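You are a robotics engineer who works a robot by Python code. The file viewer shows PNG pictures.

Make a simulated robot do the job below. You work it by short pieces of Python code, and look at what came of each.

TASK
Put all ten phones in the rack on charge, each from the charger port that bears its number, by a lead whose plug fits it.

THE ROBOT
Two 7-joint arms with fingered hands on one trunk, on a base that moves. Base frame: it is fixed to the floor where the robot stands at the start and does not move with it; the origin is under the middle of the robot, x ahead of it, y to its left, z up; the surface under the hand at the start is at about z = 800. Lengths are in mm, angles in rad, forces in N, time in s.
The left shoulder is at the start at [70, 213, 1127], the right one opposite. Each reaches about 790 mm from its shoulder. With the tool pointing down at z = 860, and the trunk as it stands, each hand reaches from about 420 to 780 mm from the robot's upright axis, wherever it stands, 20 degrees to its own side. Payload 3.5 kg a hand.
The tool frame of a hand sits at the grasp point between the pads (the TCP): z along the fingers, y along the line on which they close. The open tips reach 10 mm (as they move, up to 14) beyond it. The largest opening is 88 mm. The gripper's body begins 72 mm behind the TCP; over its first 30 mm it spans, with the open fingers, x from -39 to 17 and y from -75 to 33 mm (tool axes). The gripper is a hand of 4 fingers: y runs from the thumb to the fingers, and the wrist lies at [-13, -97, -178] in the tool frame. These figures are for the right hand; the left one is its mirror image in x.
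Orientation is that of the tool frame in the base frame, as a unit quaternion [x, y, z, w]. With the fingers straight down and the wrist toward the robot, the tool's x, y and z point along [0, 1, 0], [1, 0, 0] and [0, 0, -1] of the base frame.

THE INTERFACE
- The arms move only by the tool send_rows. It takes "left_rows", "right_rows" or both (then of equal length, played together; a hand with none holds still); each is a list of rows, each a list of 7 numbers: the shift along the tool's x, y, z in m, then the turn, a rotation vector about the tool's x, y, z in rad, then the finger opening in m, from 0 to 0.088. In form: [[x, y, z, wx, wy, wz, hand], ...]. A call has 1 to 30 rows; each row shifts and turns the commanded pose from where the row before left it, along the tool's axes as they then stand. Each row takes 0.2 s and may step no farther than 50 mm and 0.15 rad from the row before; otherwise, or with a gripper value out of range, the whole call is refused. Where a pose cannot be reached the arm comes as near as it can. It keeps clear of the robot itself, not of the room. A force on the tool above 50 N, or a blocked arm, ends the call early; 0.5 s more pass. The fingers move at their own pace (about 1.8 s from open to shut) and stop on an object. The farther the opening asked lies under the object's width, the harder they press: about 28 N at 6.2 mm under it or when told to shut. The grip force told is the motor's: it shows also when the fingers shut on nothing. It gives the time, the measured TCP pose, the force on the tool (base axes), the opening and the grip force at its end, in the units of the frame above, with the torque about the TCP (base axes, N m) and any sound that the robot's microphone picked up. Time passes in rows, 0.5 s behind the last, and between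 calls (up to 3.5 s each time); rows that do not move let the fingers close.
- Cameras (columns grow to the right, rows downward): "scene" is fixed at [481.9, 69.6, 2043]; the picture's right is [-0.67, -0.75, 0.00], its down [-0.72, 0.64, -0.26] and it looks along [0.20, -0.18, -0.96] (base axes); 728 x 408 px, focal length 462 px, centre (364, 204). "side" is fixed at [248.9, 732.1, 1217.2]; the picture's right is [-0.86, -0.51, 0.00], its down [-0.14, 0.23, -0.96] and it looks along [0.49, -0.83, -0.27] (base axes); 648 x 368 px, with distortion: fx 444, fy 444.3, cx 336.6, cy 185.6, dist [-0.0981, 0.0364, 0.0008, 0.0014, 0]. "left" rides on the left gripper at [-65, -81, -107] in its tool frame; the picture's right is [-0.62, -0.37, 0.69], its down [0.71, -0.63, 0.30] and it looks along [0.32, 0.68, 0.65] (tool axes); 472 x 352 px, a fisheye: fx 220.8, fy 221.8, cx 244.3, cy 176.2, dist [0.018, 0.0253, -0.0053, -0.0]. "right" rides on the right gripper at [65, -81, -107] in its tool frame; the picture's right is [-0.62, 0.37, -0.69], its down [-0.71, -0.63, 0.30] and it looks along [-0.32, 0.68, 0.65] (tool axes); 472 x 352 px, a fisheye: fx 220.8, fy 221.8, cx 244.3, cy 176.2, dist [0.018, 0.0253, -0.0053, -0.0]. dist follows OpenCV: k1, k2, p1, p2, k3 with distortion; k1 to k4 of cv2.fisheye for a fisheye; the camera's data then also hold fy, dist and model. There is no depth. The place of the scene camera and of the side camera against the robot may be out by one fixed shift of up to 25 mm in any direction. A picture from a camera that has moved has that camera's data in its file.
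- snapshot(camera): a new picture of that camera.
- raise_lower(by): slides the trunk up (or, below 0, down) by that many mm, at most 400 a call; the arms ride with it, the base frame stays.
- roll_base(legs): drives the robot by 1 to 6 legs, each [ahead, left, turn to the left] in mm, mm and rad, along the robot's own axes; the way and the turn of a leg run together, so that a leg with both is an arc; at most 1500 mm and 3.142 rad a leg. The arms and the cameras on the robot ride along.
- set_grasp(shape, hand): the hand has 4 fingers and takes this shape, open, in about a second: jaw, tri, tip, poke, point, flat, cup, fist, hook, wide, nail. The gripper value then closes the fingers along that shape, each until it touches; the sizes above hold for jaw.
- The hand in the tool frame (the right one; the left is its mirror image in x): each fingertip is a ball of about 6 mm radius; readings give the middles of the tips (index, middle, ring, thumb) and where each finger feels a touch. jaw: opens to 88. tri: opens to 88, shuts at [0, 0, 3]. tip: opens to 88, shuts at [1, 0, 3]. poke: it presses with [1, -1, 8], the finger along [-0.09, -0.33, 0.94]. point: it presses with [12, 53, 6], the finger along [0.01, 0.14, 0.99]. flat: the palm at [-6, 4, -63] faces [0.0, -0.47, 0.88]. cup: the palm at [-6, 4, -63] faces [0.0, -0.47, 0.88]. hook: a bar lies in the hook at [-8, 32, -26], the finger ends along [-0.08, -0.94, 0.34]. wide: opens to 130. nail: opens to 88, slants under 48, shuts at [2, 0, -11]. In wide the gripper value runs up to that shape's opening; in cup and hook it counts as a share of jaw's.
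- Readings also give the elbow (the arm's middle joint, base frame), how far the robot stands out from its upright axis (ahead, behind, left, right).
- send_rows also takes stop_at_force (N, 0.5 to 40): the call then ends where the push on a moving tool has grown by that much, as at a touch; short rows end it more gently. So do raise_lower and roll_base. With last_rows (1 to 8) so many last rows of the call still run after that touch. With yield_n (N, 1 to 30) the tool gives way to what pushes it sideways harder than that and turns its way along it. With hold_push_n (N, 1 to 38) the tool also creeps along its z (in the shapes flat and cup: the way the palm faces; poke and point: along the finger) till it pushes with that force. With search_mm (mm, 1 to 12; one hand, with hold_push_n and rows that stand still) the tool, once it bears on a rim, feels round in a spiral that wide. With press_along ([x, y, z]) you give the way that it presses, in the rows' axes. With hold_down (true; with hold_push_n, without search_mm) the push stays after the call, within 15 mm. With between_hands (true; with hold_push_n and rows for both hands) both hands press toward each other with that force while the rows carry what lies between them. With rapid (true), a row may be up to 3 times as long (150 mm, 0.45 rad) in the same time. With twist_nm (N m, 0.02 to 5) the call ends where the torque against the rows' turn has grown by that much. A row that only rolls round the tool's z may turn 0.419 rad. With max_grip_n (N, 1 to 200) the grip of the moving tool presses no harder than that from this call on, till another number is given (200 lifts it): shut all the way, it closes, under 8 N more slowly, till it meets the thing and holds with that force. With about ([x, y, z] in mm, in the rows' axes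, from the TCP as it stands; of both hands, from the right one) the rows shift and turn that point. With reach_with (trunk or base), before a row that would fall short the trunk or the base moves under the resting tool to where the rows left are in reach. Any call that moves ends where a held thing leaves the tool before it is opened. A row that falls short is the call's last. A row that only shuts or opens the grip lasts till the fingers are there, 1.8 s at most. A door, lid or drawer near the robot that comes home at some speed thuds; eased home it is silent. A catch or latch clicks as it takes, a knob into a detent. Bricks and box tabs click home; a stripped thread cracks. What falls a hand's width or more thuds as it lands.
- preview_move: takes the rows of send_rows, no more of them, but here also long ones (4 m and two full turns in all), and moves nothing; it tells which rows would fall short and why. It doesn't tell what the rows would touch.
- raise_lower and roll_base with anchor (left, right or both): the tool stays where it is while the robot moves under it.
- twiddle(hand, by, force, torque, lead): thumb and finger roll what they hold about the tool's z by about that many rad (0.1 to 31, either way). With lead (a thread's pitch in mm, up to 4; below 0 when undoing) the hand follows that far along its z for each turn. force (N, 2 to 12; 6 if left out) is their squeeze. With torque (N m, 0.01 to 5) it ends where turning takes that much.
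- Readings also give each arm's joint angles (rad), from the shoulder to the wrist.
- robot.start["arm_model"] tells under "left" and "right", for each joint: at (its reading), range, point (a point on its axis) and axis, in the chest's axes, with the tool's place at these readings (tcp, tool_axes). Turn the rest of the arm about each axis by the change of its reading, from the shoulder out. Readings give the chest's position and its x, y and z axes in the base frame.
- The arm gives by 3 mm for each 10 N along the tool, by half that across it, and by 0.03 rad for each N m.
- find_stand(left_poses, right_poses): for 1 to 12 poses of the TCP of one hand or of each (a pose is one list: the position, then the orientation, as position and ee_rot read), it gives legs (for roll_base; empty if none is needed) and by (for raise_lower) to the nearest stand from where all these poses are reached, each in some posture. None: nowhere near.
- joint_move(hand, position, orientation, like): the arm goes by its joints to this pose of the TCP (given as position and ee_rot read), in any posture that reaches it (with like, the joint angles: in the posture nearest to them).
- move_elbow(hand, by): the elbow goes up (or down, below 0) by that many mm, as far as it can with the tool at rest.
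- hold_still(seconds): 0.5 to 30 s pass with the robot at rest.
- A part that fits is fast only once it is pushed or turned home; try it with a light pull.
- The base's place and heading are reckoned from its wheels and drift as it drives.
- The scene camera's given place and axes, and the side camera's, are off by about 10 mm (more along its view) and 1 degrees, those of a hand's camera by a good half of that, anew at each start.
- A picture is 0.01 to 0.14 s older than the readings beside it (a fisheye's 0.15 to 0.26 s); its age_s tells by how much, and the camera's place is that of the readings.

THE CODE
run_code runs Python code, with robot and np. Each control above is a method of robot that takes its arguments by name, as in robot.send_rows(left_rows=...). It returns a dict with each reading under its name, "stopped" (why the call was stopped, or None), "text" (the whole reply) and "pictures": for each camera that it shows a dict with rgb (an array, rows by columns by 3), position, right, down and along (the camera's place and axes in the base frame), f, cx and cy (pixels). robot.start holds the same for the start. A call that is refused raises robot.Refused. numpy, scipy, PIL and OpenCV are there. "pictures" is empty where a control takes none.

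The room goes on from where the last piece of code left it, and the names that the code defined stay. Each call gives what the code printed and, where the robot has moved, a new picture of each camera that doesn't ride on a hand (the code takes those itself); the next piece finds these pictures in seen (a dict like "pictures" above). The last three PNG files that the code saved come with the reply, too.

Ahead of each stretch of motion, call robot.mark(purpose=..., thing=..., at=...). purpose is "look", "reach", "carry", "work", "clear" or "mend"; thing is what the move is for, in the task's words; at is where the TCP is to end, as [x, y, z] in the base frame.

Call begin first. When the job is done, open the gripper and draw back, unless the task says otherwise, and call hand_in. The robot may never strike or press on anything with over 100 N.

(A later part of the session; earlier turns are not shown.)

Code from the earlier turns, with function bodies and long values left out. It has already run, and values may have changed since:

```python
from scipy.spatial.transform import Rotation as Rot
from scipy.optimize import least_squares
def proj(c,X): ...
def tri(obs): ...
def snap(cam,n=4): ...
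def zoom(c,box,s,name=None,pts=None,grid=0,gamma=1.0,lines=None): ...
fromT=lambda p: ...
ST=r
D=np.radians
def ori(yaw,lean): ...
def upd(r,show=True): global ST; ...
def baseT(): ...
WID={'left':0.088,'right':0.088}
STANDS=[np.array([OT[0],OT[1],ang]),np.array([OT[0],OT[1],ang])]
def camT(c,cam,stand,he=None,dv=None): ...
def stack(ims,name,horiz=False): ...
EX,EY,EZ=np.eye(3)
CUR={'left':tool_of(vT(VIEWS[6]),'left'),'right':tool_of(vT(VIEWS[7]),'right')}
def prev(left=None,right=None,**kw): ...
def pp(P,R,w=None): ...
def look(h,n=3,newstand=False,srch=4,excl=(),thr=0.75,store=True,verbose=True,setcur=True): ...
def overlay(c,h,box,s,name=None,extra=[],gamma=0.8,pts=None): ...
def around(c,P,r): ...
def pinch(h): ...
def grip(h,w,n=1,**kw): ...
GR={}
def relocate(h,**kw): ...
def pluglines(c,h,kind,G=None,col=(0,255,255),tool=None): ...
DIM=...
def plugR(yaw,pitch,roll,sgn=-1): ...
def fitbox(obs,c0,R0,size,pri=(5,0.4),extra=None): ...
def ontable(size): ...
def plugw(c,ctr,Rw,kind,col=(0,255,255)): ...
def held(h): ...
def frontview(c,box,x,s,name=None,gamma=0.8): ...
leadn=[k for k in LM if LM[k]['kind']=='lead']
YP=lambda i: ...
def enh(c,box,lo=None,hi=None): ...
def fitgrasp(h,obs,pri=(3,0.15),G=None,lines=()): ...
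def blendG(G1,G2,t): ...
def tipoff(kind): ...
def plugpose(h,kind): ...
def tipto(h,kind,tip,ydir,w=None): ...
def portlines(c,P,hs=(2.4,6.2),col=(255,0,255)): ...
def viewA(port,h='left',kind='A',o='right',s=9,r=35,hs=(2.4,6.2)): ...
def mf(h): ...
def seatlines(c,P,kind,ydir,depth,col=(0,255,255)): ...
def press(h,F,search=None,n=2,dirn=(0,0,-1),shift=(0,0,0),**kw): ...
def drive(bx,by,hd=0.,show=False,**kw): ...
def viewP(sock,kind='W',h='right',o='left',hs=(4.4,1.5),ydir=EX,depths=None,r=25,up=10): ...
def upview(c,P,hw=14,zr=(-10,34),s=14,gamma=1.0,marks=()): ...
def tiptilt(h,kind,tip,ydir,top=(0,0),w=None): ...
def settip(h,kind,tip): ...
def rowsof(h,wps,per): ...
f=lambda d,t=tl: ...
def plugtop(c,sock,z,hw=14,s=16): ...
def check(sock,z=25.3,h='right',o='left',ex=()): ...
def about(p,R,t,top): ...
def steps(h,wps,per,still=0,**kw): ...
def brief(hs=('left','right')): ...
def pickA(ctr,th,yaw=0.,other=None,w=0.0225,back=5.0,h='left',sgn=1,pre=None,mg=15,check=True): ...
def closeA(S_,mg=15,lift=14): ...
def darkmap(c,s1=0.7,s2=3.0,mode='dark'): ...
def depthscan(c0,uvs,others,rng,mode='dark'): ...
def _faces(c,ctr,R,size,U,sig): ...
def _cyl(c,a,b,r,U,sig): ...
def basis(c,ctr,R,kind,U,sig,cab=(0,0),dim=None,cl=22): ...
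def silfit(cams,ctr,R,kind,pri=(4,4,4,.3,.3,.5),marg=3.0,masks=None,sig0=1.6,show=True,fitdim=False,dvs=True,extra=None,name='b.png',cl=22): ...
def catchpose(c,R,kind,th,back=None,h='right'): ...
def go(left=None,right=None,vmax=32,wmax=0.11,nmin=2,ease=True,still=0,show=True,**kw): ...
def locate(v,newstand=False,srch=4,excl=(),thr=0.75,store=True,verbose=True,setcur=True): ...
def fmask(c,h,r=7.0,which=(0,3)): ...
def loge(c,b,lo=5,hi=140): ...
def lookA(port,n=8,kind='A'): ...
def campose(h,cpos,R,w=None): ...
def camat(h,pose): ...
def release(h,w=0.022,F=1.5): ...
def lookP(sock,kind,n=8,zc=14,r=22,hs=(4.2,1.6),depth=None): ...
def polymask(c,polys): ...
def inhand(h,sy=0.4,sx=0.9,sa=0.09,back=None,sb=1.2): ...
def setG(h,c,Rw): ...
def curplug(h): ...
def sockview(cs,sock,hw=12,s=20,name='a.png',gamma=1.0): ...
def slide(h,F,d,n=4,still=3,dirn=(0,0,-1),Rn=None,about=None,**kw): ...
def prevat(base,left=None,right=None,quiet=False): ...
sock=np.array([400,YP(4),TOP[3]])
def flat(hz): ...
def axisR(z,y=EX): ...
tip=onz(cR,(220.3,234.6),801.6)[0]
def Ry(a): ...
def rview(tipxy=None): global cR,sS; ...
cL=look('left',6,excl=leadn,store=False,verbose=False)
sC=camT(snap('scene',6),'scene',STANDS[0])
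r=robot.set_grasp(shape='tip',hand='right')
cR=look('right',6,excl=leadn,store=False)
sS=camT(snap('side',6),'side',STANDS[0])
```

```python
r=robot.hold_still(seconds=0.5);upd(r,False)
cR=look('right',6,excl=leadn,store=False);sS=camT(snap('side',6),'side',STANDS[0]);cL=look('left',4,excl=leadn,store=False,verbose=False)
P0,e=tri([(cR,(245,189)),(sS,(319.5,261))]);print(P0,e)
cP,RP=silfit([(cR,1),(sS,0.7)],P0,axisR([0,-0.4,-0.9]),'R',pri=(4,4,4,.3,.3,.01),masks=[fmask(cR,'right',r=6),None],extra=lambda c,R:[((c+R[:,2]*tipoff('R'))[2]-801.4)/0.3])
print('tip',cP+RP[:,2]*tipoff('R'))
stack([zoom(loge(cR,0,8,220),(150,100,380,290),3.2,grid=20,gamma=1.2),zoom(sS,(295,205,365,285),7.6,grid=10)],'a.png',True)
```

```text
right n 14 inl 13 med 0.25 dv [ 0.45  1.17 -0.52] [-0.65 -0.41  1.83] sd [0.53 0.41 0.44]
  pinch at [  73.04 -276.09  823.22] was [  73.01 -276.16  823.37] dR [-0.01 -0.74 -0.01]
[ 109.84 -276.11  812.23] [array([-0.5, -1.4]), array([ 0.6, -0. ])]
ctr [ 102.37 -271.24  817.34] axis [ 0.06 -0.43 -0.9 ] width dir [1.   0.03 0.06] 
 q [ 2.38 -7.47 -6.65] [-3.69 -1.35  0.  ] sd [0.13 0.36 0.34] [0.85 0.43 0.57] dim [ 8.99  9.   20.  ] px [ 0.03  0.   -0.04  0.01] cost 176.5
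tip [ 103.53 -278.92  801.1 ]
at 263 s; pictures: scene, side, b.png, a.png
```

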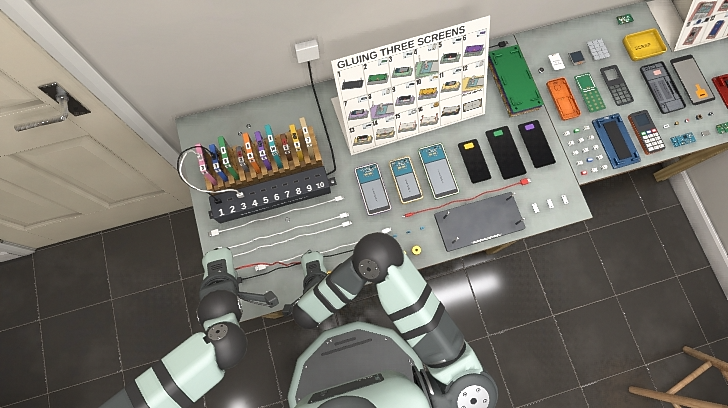

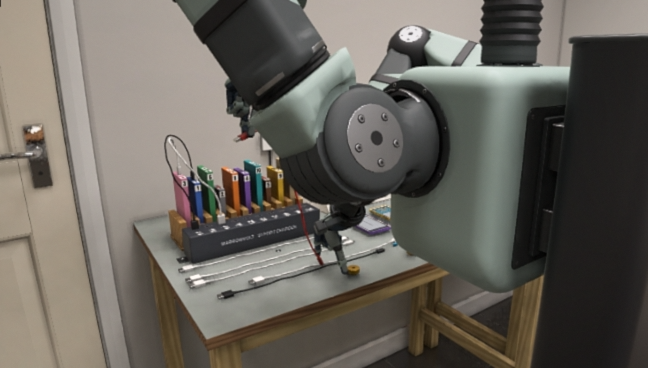

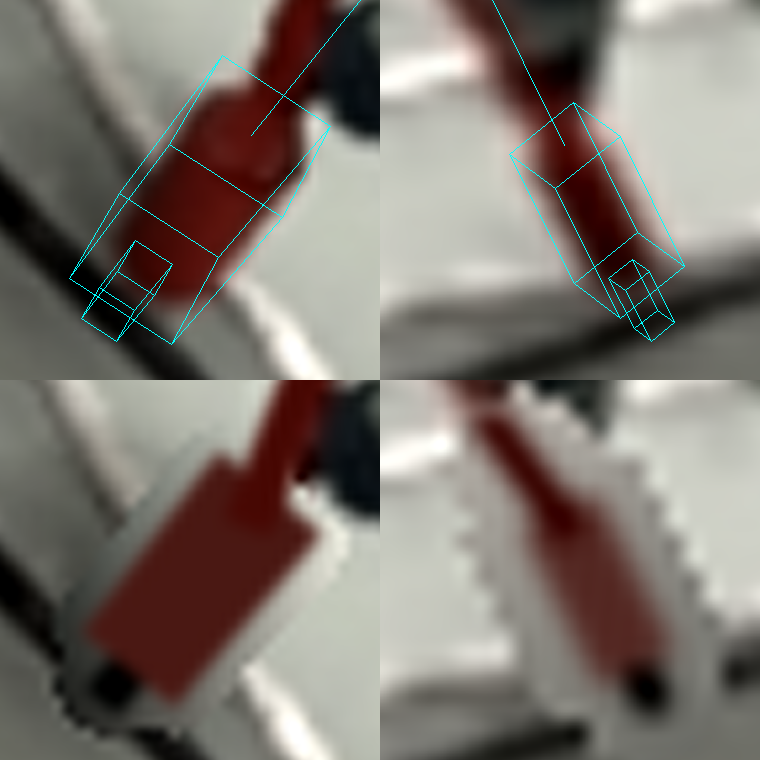

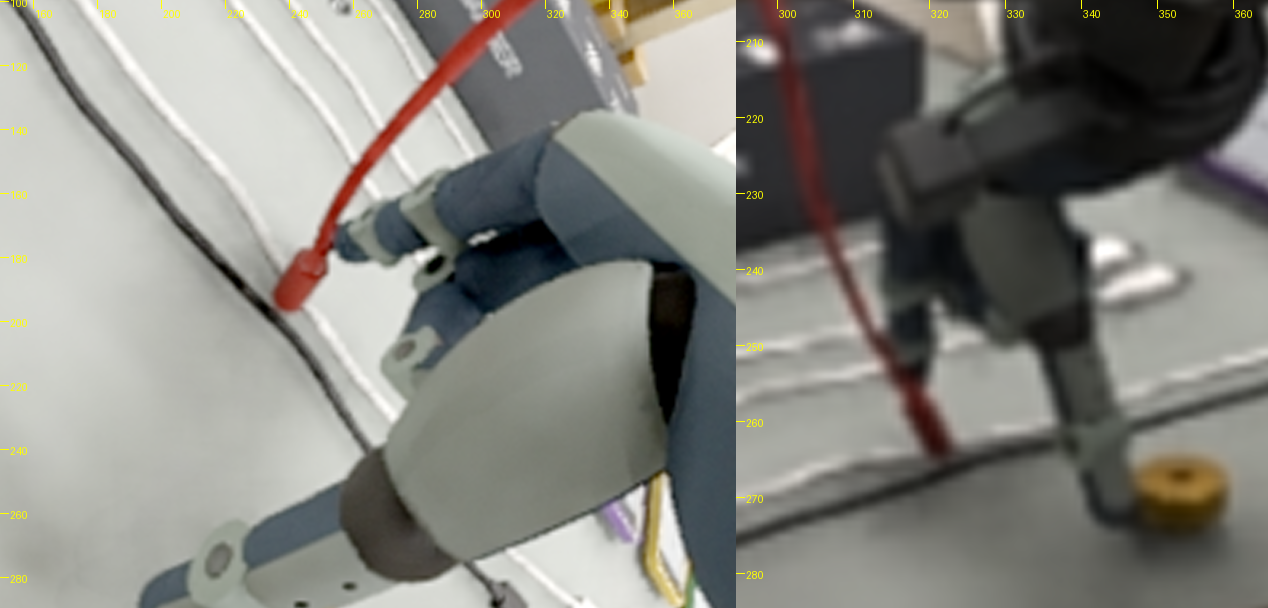

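```python
Rt=ori(0,D(-5));Pg=cP-RP[:,2]*4.5
robot.mark(purpose='mend',thing='round plug of the red lead, gripped anew',at=fromT(Pg).tolist())
go(right=[pp((pinch('right')+Pg)/2+[3,0,0],Rt,0.058),pp(Pg,Rt,0.022)],vmax=5,wmax=0.05,still=2,ease=False)
cR=look('right',8,excl=leadn,store=False);sS=camT(snap('side',6),'side',STANDS[0])
c2,R2=silfit([(cR,1),(sS,0.4)],cP,RP,'R',pri=(1,1,1,.05,.05,.01),masks=[fmask(cR,'right',r=6.5),fmask(sS,'right')],extra=lambda c,R:[((c+R[:,2]*tipoff('R'))[2]-801.35)/0.25])
print('pinch in plug frame',R2.T@(pinch('right')-c2),ST['right_fingertips'])
b=around(cR,Pg,30);b2=around(sS,Pg,22)
stack([zoom(loge(cR,0,8,220),b,9,grid=10,gamma=1.2),overlay(loge(cR,0,8,220),'right',b,9,extra=plugw(cR,c2,R2,'R'),pts=proj(cR,[pinch('right')]),gamma=1.2),overlay(enh(sS,b2),'right',b2,12,extra=plugw(sS,c2,R2,'R'))],'a.png',True)
```

```text
t 265.0 stopped: None []
  right T [  99.8 -269.8  824.5] F [0.2 0.  0.1] w 21.5 g 0.0 q [ 1.96 -0.24  0.94  1.86  1.15  0.36  0.48] 
right n 15 inl 14 med 0.26 dv [0.92 2.06 0.14] [-0.58 -1.65  0.6 ] sd [0.34 0.28 0.31]
  pinch at [ 101.7  -269.04  820.24] was [ 102.08 -269.32  821.4 ] dR [-1.25  2.23  1.3 ]
ctr [ 103.09 -270.96  817.1 ] axis [ 0.15 -0.45 -0.88] width dir [0.99 0.06 0.13] 
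 q [0.36 0.71 0.14] [-4.77 -1.79  0.  ] sd [0.18 0.38 0.36] [1.48 0.75 0.57] dim [ 8.99  9.   20.  ] px [ 0.01  0.01 -0.01  0.  ] cost 64.8
pinch in plug frame [ 0.27 -0.83 -3.84] [[1.0, 13.8, 2.9], [-8.5, -2.1, -40.7], [-20.3, -6.2, -46.6], [0.4, -15.3, 2.3]]
at 265 s; pictures: scene, side, b.png, a.png
```

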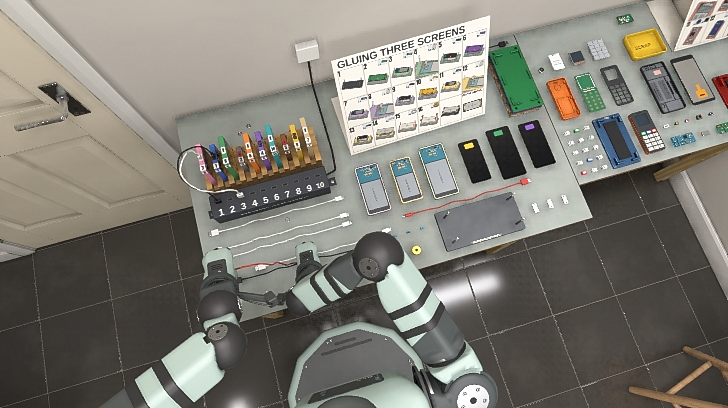

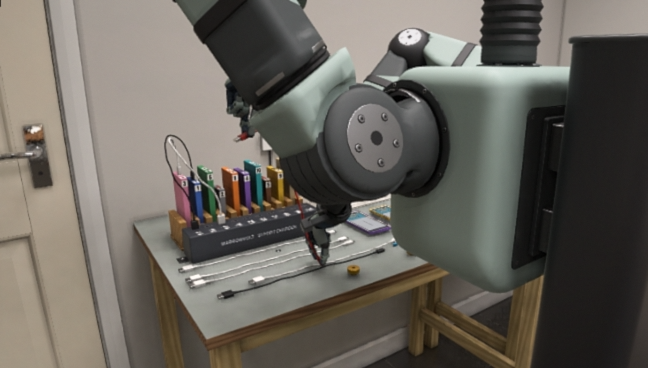

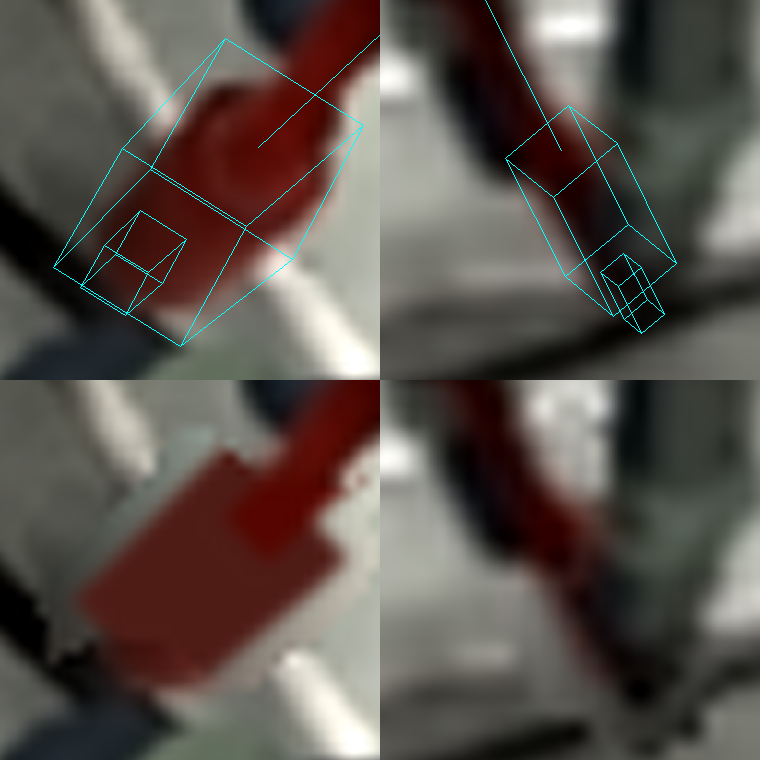

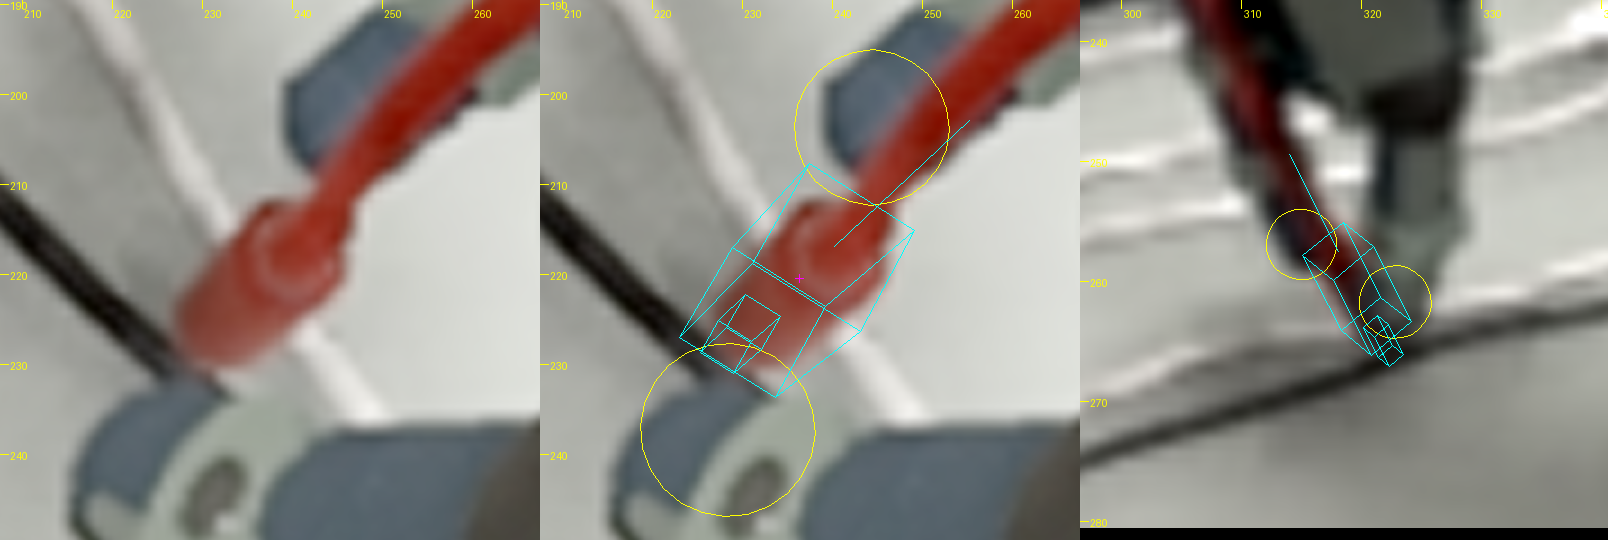

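```python
grip('right',0.0,n=5,max_grip_n=6);print(ST['right_fingertips']);setG('right',c2,R2)
def rlook(kind='R',r=26):
    global cR,sS
    sS=camT(snap('side',8),'side',STANDS[0]);cR=look('right',8,excl=leadn,store=False,verbose=False);c3,R3=curplug('right');ims=[]
    for c,r_ in((cR,r),(sS,14)):
        b=around(c,c3,r_);e=loge(c,0,10,220);ims.append(stack([zoom(e,b,240/r_,gamma=1.2,grid=5),zoom(e,b,240/r_,gamma=1.2,lines=plugw(c,c3,R3,kind))],None))
    stack(ims,'a.png',True);print('pinch',pinch('right'),'tip',plugpose('right',kind)[0],'axis',R3[:,2])
rlook()
```

```text
t 267.1 stopped: None []
  right T [  99.7 -269.7  824.5] F [0.1 0.1 0.3] w 4.9 g 6.4 q [ 1.96 -0.24  0.94  1.86  1.15  0.36  0.48]  [[-0.5, 5.1, 4.3], -, -, [0.6, -4.0, 1.9]]
[[1.6, 8.3, 4.2], [-6.6, -2.1, -47.9], [-20.8, -6.5, -53.8], [0.6, -9.4, 2.5]]
pinch [ 101.68 -269.09  820.17] tip [ 105.73 -279.14  801.18] axis [ 0.15 -0.45 -0.88]
at 267 s; pictures: scene, side, a.png
```

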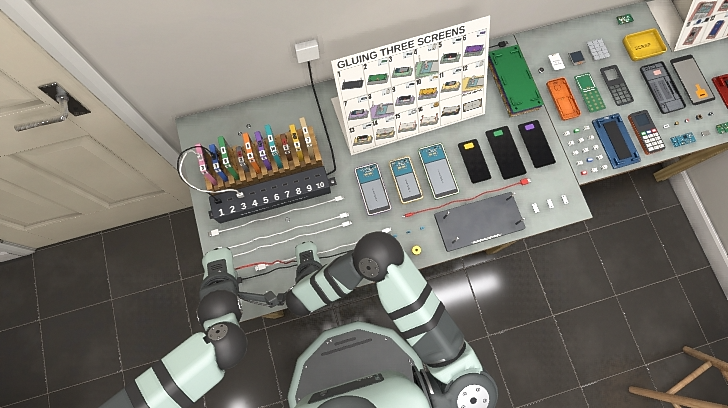

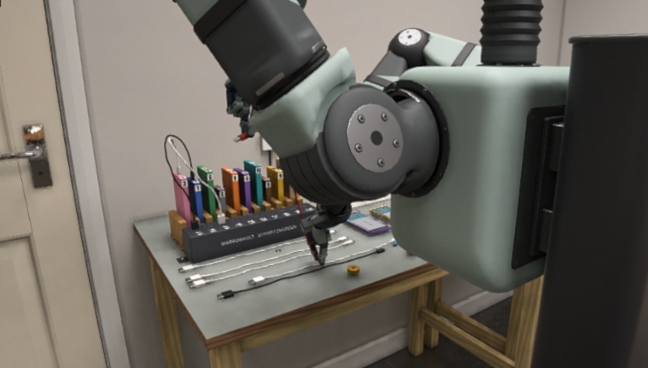

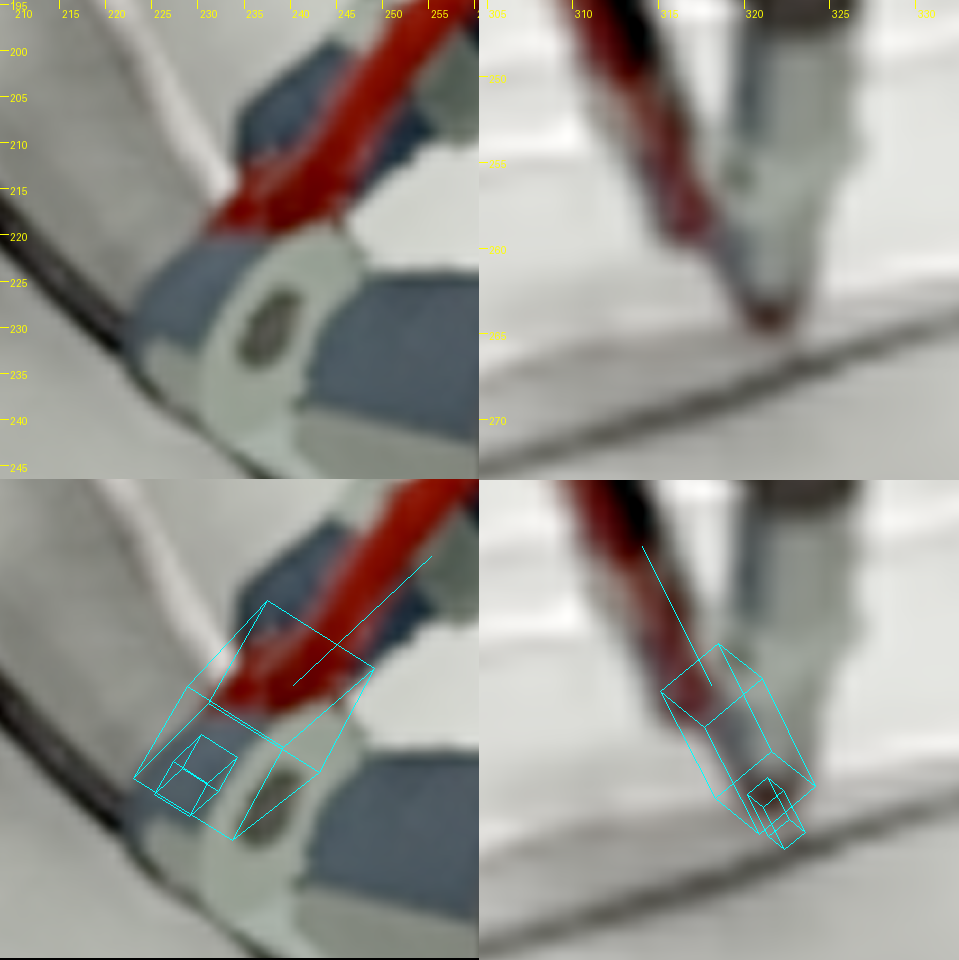

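```python
tip=np.array([99.6,-279.2,801.2]);Rn=Ry(D(-5))@ori(0,D(-5));d=np.r_[tip[:2]-pinch('right')[:2],0]+[0,-0.8,0]
r=slide('right',3,d,n=7,still=3,Rn=Rn);print(ST['right_fingertips'])
g=pinch('right');ax=np.r_[tip[:2],801]-g;ax/=np.linalg.norm(ax);setG('right',g+ax*3.8,axisR(ax));rlook()
```

```text
t 269.6 stopped: None []
  right T [  98.3 -280.5  827. ] F [0.2 1.6 3.6] w 3.9 g 5.8 q [ 1.96 -0.27  0.9   1.93  1.2   0.47  0.6 ]  [[0.5, 3.9, 4.0], -, -, [1.2, -5.6, 2.3]]
moved [ -1.44 -10.78   2.5 ] meanF [0.17 1.61 3.64]
[[1.4, 8.3, 4.0], [-6.8, -1.7, -48.6], [-20.7, -4.8, -54.3], [1.1, -9.2, 2.2]]
pinch [ 100.8  -279.3   821.87] tip [  99.77 -278.59  800.11] axis [-0.05  0.03 -1.  ]
at 270 s; pictures: scene, side, a.png
```

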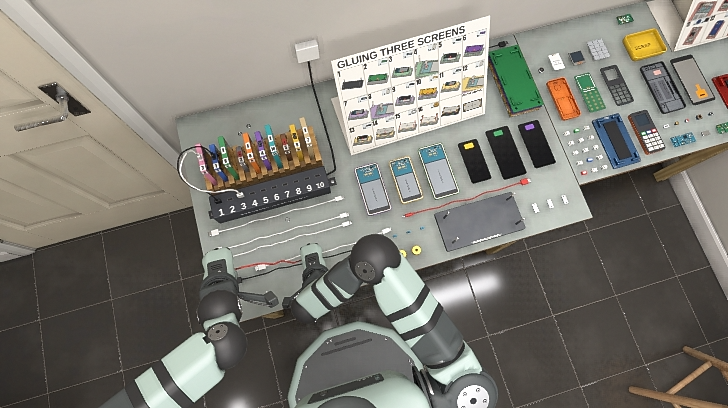

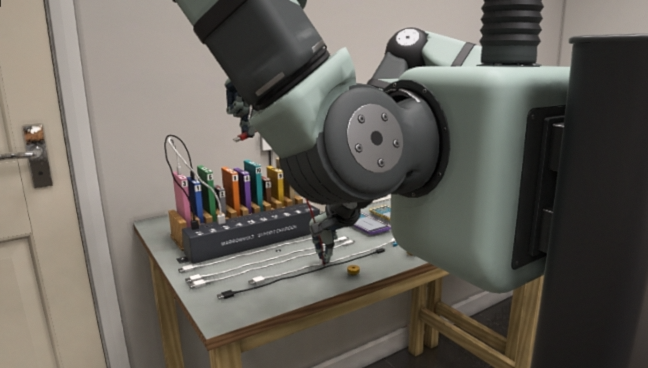

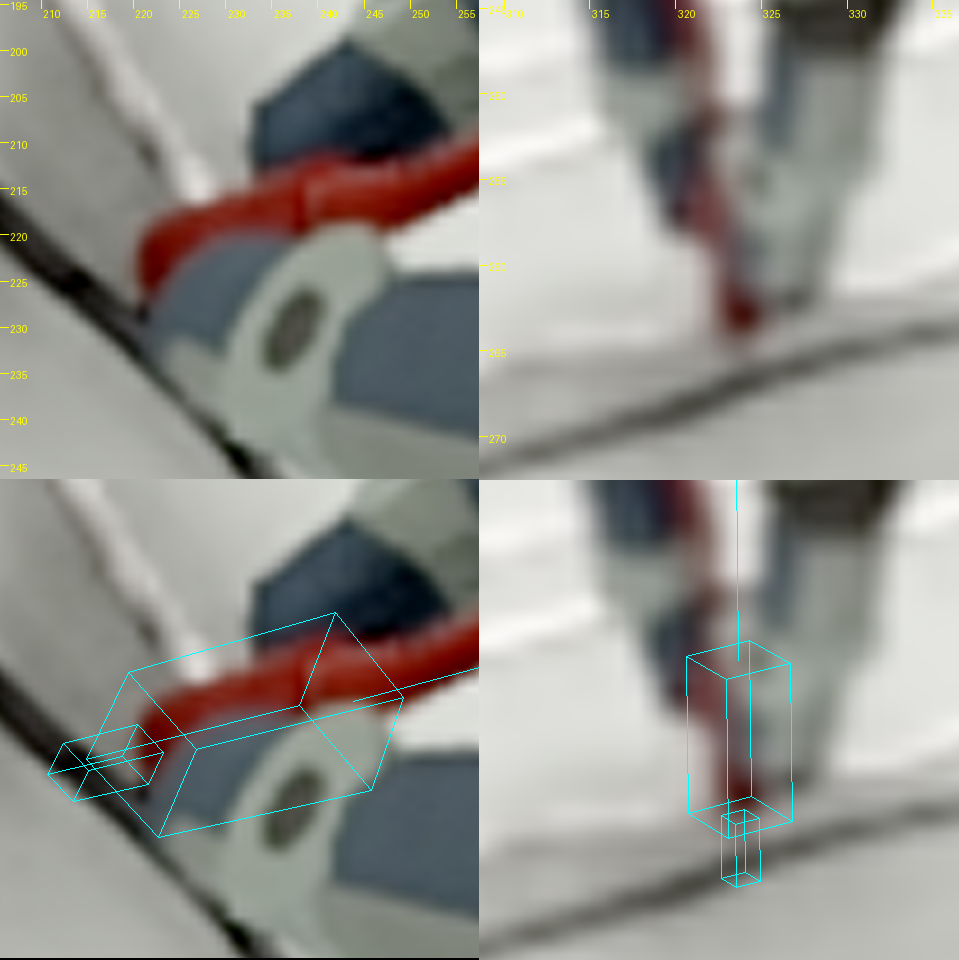

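```python
def thumbmask(c,h='right'):
    a=np.asarray(c['rgb'],np.float32);return (a[...,0]-a[...,1]<4)&(a.max(2)<0.55*np.percentile(a.max(2),80))
c0,R0=curplug('right')
m=polymask(cR,[[(221,229),(226,221.5),(232,219.5),(240,219),(247,219.5),(250,224),(265,224),(265,250),(221,250)],[(231,215),(231,200),(260,195),(255,209),(240,210.5)],[(205,212),(220,228),(222,240),(205,230)]])
cP,RP=silfit([(cR,1),(sS,0.3)],c0+[0,-1,1],R0,'R',pri=(2,2,2,.15,.2,.01),masks=[m,polymask(sS,[[(325,240),(335,240),(335,263),(325,263)],[(310,240),(323,240),(322,260),(310,260)]])],extra=lambda c,R:list(inhand('right',sx=0.6,sy=0.6,sa=0.3)(c,R))+[((c+R[:,2]*tipoff('R'))[2]-800.9)/0.3])
print('tip',cP+RP[:,2]*tipoff('R'),'pinch in plug',RP.T@(pinch('right')-cP),'axis in tool',CUR['right'][1].T@RP[:,2])
```

```text
ctr [ 100.16 -280.47  819.01] axis [ 0.    0.22 -0.97] width dir [ 1. -0.  0.] 
 q [-0.29 -0.46  0.08] [-2.78 11.04 -0.  ] sd [0.26 0.32 0.25] [2.28 2.11 0.57] dim [ 9.  9. 20.] px [-0.06 -0.06 -0.01 -0.  ] cost 153.3
tip [ 100.18 -276.45  801.46] pinch in plug [ 1.78  0.64 -2.53] axis in tool [ 0.31 -0.08  0.95]
at 270 s; pictures: b.png
```

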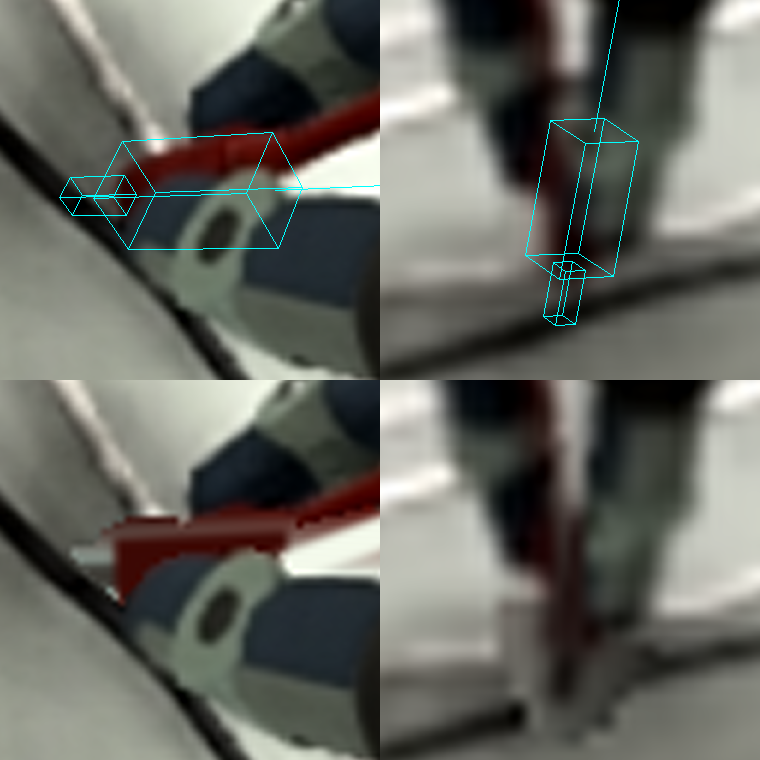

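```python
def cyllines(c,ctr,R,col=(0,255,255)):
    b,s=DIM['R'];z=R[:,2];a=np.linspace(0,2*np.pi,25);ring=np.c_[np.cos(a),np.sin(a)]@R[:,:2].T;L=[]
    for z0,z1,r in((-b[2]/2,b[2]/2,b[0]/2),(b[2]/2,b[2]/2+s[2],s[0]/2)):
        n=np.cross(z,ctr-c['position']);n/=np.linalg.norm(n)
        L+=[([*proj(c,ctr+z*zz+r*ring)],col) for zz in(z0,z1)]+[([*proj(c,[ctr+z*z0+sg*r*n,ctr+z*z1+sg*r*n])],col) for sg in(1,-1)]
    return L+[([*proj(c,[ctr-z*b[2]/2,ctr-z*(b[2]/2+20)])],col)]
_pl0=pluglines
def pluglines(c,h,kind,G=None,col=(0,255,255),tool=None):
    if kind!='R': return _pl0(c,h,kind,G,col,tool)
    o,Rp=G or GR[h];p,R=tool or CUR[h];return cyllines(c,p+R@o,R@Rp,col)
def fitaxis(obs,c0,R0,kind,extra=None,pri=(2,0.3),sd=0.6):
    "obs: (cam, distance along the axis from the centre, pixel)"
    def un(q): return c0+q[:3],R0@Rot.from_rotvec([q[3],q[4],0]).as_matrix()
    def f(q):
        c,R=un(q);return np.concatenate([(proj(cm,c+R[:,2]*s)[0]-uv)/sd for cm,s,uv in obs]+[q[:3]/pri[0],q[3:]/pri[1]]+([extra(c,R)] if extra else []))
    s=least_squares(f,np.zeros(5),x_scale=[1,1,1,.1,.1]);c,R=un(s.x);print('res',s.fun.round(1));print('ctr',c,'axis',R[:,2],'tip',c+R[:,2]*tipoff(kind));return c,R
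cP,RP=fitaxis([(cR,10,(224.6,224.2)),(cR,-10,(243.5,216.5)),(sS,10,(323.7,263.3))],c0,R0,'R',extra=lambda c,R:list(inhand('right',sx=0.6,sy=0.6,sa=0.3)(c,R))+[((c+R[:,2]*tipoff('R'))[2]-800.9)/0.3])
setG('right',cP,RP);rlook(r=22);print('axis in tool',CUR['right'][1].T@RP[:,2])
```

```text
res [-0.6 -0.3 -0.5 -0.1  0.6  0.   0.5  0.   0.4 -0.2 -0.6  1.1 -0.1  0.   0.2  0.4]
ctr [ 101.53 -279.15  818.84] axis [ 0.02 -0.14 -0.99] tip [ 101.97 -281.66  801.03]
pinch [ 100.81 -279.32  821.87] tip [ 101.97 -281.67  801.03] axis [ 0.02 -0.14 -0.99]
axis in tool [-0.06 -0.06  1.  ]
at 270 s; pictures: a.png
```

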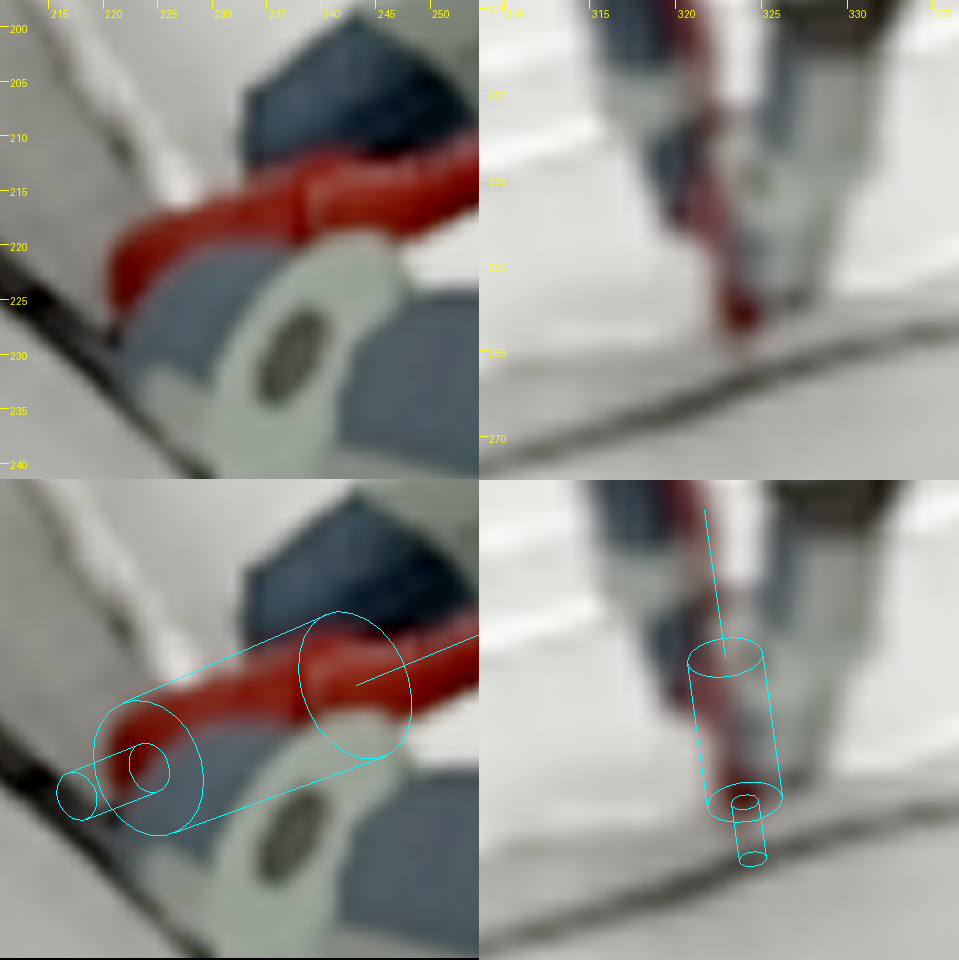

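```python
tip=plugpose('right','R')[0];Rn=Ry(D(-5))@ori(0,D(-10));d=np.r_[tip[:2]-pinch('right')[:2],0]+[-0.6,-0.5,0]
press('right',5.5,n=2,max_grip_n=7)
r=slide('right',5.5,d,n=5,still=3,Rn=Rn);print(ST['right_fingertips'])
g=pinch('right');ax=np.r_[tip[:2],801]-g;L_=np.linalg.norm(ax);ax/=L_;setG('right',g+ax*3.0,axisR(ax));rlook(r=22)
```

```text
t 270.3 stopped: None []
  right T [  99.8 -280.2  825.7] F [0.3 1.5 4. ] w 4.0 g 6.7 q [ 1.96 -0.27  0.9   1.93  1.2   0.47  0.6 ]  [[0.5, 3.4, 3.5], -, -, [1.5, -5.1, 1.9]]
moved [ 1.52  0.31 -1.3 ] meanF [0.33 1.46 3.96] right_touch: [[0.5, 3.4, 3.5], -, -, [1.5, -5.1, 1.9]]
t 272.4 stopped: None []
  right T [  99.5 -283.9  824.2] F [0.  1.6 5.4] w 4.1 g 7.0 q [ 1.96 -0.33  0.9   1.88  1.25  0.4   0.59]  [[0.2, 4.3, 4.4], -, -, [-0.1, -5.0, 2.7]]
moved [-0.36 -3.76 -1.5 ] meanF [0.02 1.62 5.45]
[[0.3, 7.1, 3.4], [-6.8, -1.7, -48.6], [-21.5, -2.8, -54.8], [1.1, -9.2, 2.2]]
pinch [ 101.09 -282.39  820.15] tip [ 101.19 -280.69  799.22] axis [ 0.01  0.08 -1.  ]
at 272 s; pictures: scene, side, a.png
```

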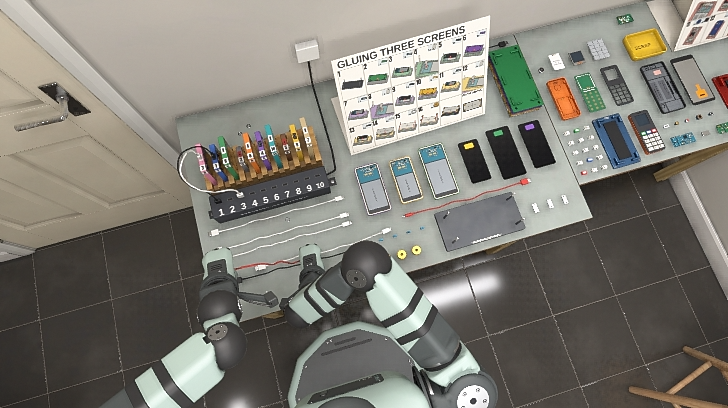

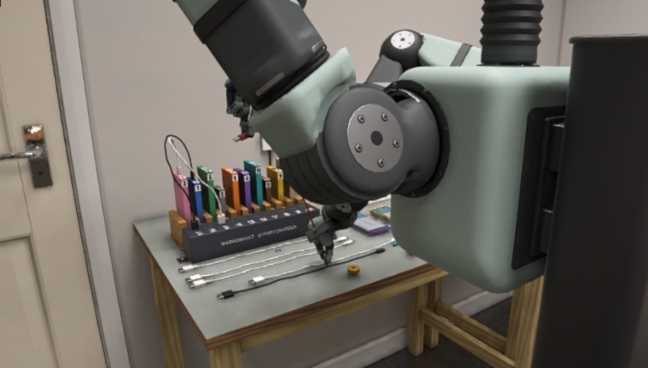

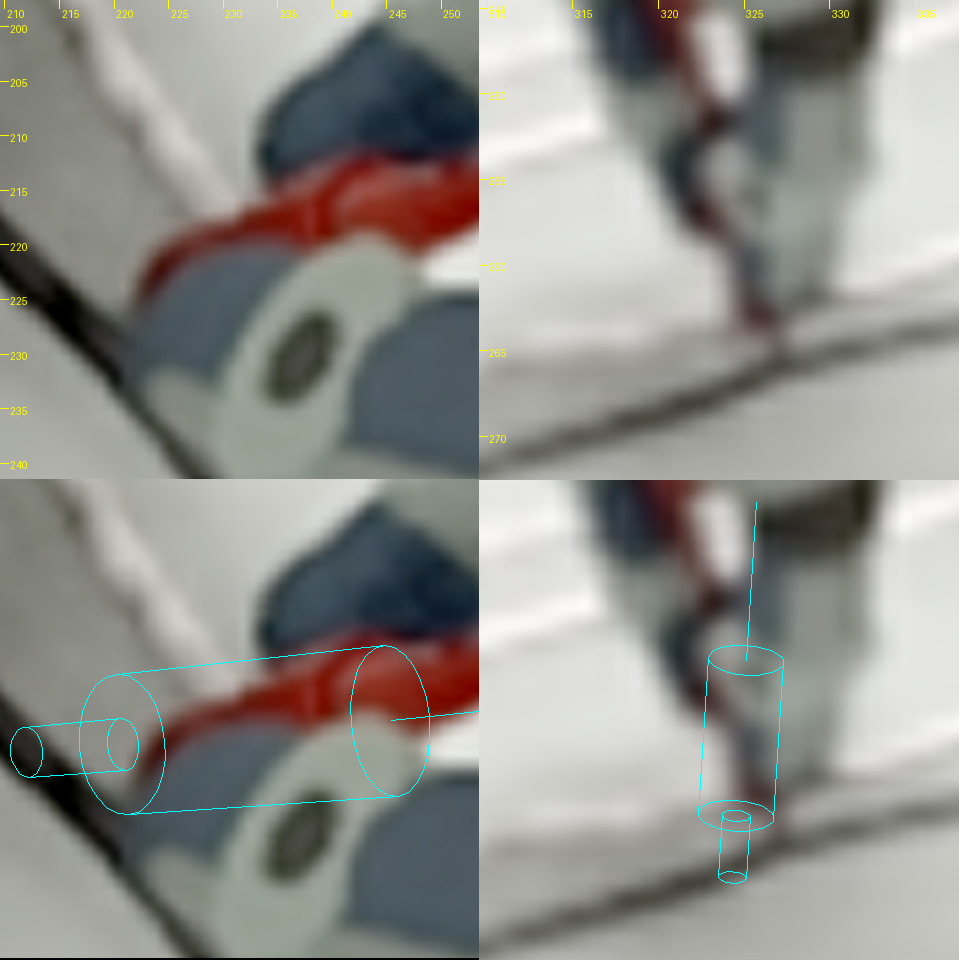

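```python
c0,R0=curplug('right')
cP,RP=fitaxis([(cR,10,(226.3,226.0)),(cR,-10,(245,217.3)),(sS,10,(326,263.4))],c0,R0,'R',extra=lambda c,R:list(inhand('right',sx=0.6,sy=0.6,sa=0.3)(c,R))+[((c+R[:,2]*tipoff('R'))[2]-800.9)/0.3])
setG('right',cP,RP);print('axis in tool',CUR['right'][1].T@RP[:,2],RP.T@(pinch('right')-cP))
Lv=campose('left',[190,-152,1015],ori(D(45),D(-38)));print(Lv[0],proj(camat('left',Lv),sock))
for base in [(-290,-190),(-290,-215),(-280,-200),(-300,-230)]:
    prevat(base,left=[pp([150,-90,1000],ori(D(20),D(-12))),Lv],right=[pp([150,-280,900],ori(0,D(0))),pp([300,-230,1000],ori(0,D(3))),tipto('right','R',sock+[0,0,65],EX),tipto('right','R',sock+[0,0,5],EX),pp(sock+[0,0,10],Ry(D(-4))@ori(0,D(-9)))])
```

```text
res [-0.9 -0.5 -0.5 -0.3  0.5 -0.8 -0.1 -0.4  0.6 -0.  -1.1  1.5  0.1  0.1  0.3  0.3]
ctr [ 100.97 -283.03  818.42] axis [ 0.   -0.25 -0.97] tip [ 101.06 -287.53  800.99]
axis in tool [-0.08 -0.08  0.99] [ 0.18  0.13 -1.84]
[ 260.14 -102.91  891.23] [[362.02  89.42]]
(-290, -190) 16 ['every row is in reach']
(-290, -215) 15 ['right hand would fall short: row 15 (row 15: joint 2 at its end (1 is at the shoulder); short by 4.0 mm and 0.105 rad; another posture of the arm reaches the last pose; with reach_with the robot looks for a place from which the rows are in reach)']
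(-280, -200) 15 ['every row is in reach']
(-300, -230) 15 ["right hand would fall short: row 11, 14, 15 (row 11: the arm would meet the robot's body; short by 9.0 mm and 0.017 rad; no clear posture reaches the last pose from here; it does with the base 100.0 mm ahead and 0.0 to the left; it does with the tool turned by [0.157, -0.489, 0.087] rad about the base axes; with reach_with the robot looks for a place from which the rows are in reach)"]
at 272 s; pictures: scene, side
```

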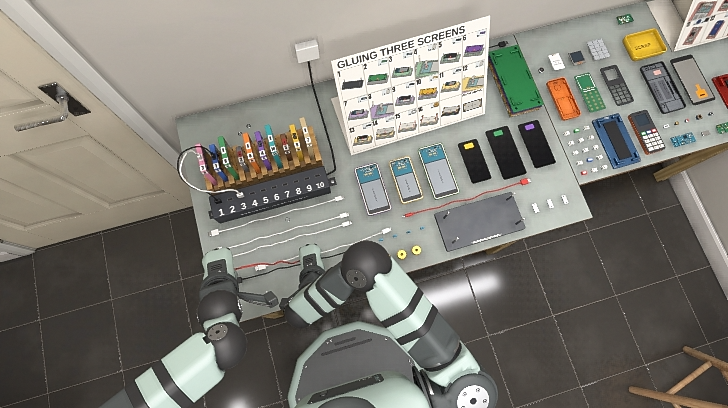

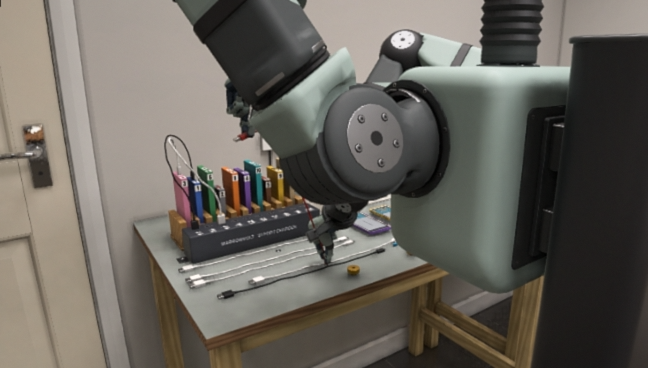

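```python
tgt=np.array([-282,-190.]);off=np.r_[tgt-baseT()[:2],0];print(off)
p,R=CUR['right']
wl=[pp([95,-125,1070],ori(D(5),D(2))),pp([150,-150,975],ori(D(28),D(-20))),(Lv[0]+[-15,0,10]-off,Lv[1])]
wr=[(p+[0,0,30],R),pp([175,-320,930],Ry(D(-5))@ori(0,D(0))),tipto('right','R',sock+[-62,-30,78]-off,EX)]
r=prev(left=wl,right=wr)
if 'every row' in r['text']:
    robot.mark(purpose='carry',thing='round plug of the red lead to phone 2',at=fromT(tipto('right','R',sock,EX)[0]).tolist())
    go(left=wl,right=wr,vmax=26,wmax=0.1);print(ST['right_fingertips'],ST['left_fingertips'])
    if not ST['stopped'] and held('right'):
        drive(*tgt);brief()
        cR=relocate('right',excl=leadn);cL=look('left',4,excl=leadn)
        stack([zoom(cL,(0,0,472,352),1.6,grid=50),zoom(cR,(0,0,472,352),1.6,grid=50)],'c.png',True)
        ims=[]
        for c,r_ in((cL,20),(cR,24)):
            b=around(c,curplug('right')[0],r_);e=loge(c,0,10,250);ims.append(stack([zoom(e,b,240/r_,gamma=1.2,grid=5),zoom(e,b,240/r_,gamma=1.2,lines=pluglines(c,'right','R'))],None))
        stack(ims,'a.png',True)
```

```text
[ 54.58 101.1    0.  ]
13 ['every row is in reach']
t 276.4 stopped: None []
  left T [ 191.8 -206.3  902.8] F [0.  0.4 0.4] w 13.6 g 7.1 q [2.06 0.19 0.83 2.09 1.11 0.71 1.31]  [[-1.0, 6.6, 3.0], -, -, [0.1, -9.4, 1.9]]
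  right T [ 283.6 -305.1 1019. ] F [ 0.2 -0.4 -0.1] w 4.7 g 2.9 q [ 2.19  0.07  0.98  1.39  0.91 -0.01 -0.16]  [[-0.6, 3.4, 3.0], -, -, [0.3, -4.9, 1.5]]
[[1.7, 8.7, 3.9], [-7.0, -3.2, -46.2], [-20.7, -4.9, -51.1], [-0.1, -10.0, 1.8]] [[-0.8, 10.0, 3.4], [6.9, -0.7, -50.0], [21.7, -4.3, -55.4], [0.2, -14.2, 1.7]]
drive: stopped None baseT [-283.84 -191.38   -0.  ] []
t 278.3 stopped: None []
  left T [ 243.3 -105.   903.8] F [ 0.5 -0.2  0.5] w 13.6 g 7.5 q [2.06 0.2  0.83 2.09 1.11 0.71 1.31]  [[-0.9, 7.1, 2.8], -, -, [-0.2, -9.3, 2.2]]
  right T [ 336.3 -203.3 1020.5] F [ 0.7 -0.4  0.1] w 4.7 g 3.1 q [ 2.2   0.07  0.98  1.39  0.91 -0.   -0.16]  [[0.4, 4.2, 2.6], -, -, [0.6, -5.1, 1.8]]
right n 22 inl 19 med 0.28 dv [ 1.54  3.8  -1.79] [ 0.52 -0.2   2.84] sd [0.45 0.39 0.28]
baseT [-282.17 -189.1     0.  ]
  pinch at [ 338.37 -199.53 1014.03] was [ 335.88 -202.98 1018.07] dR [-0.61 -1.45  4.32]
left n 18 inl 18 med 0.19 dv [-0.73 -0.49 -1.72] [0.55 1.31 1.17] sd [0.3  0.31 0.29]
  pinch at [ 245.16 -102.85  898.87] was [ 245.94 -103.38  899.7 ] dR [0.11 0.9  0.17]
at 278 s; pictures: scene, side, c.png, a.png
```

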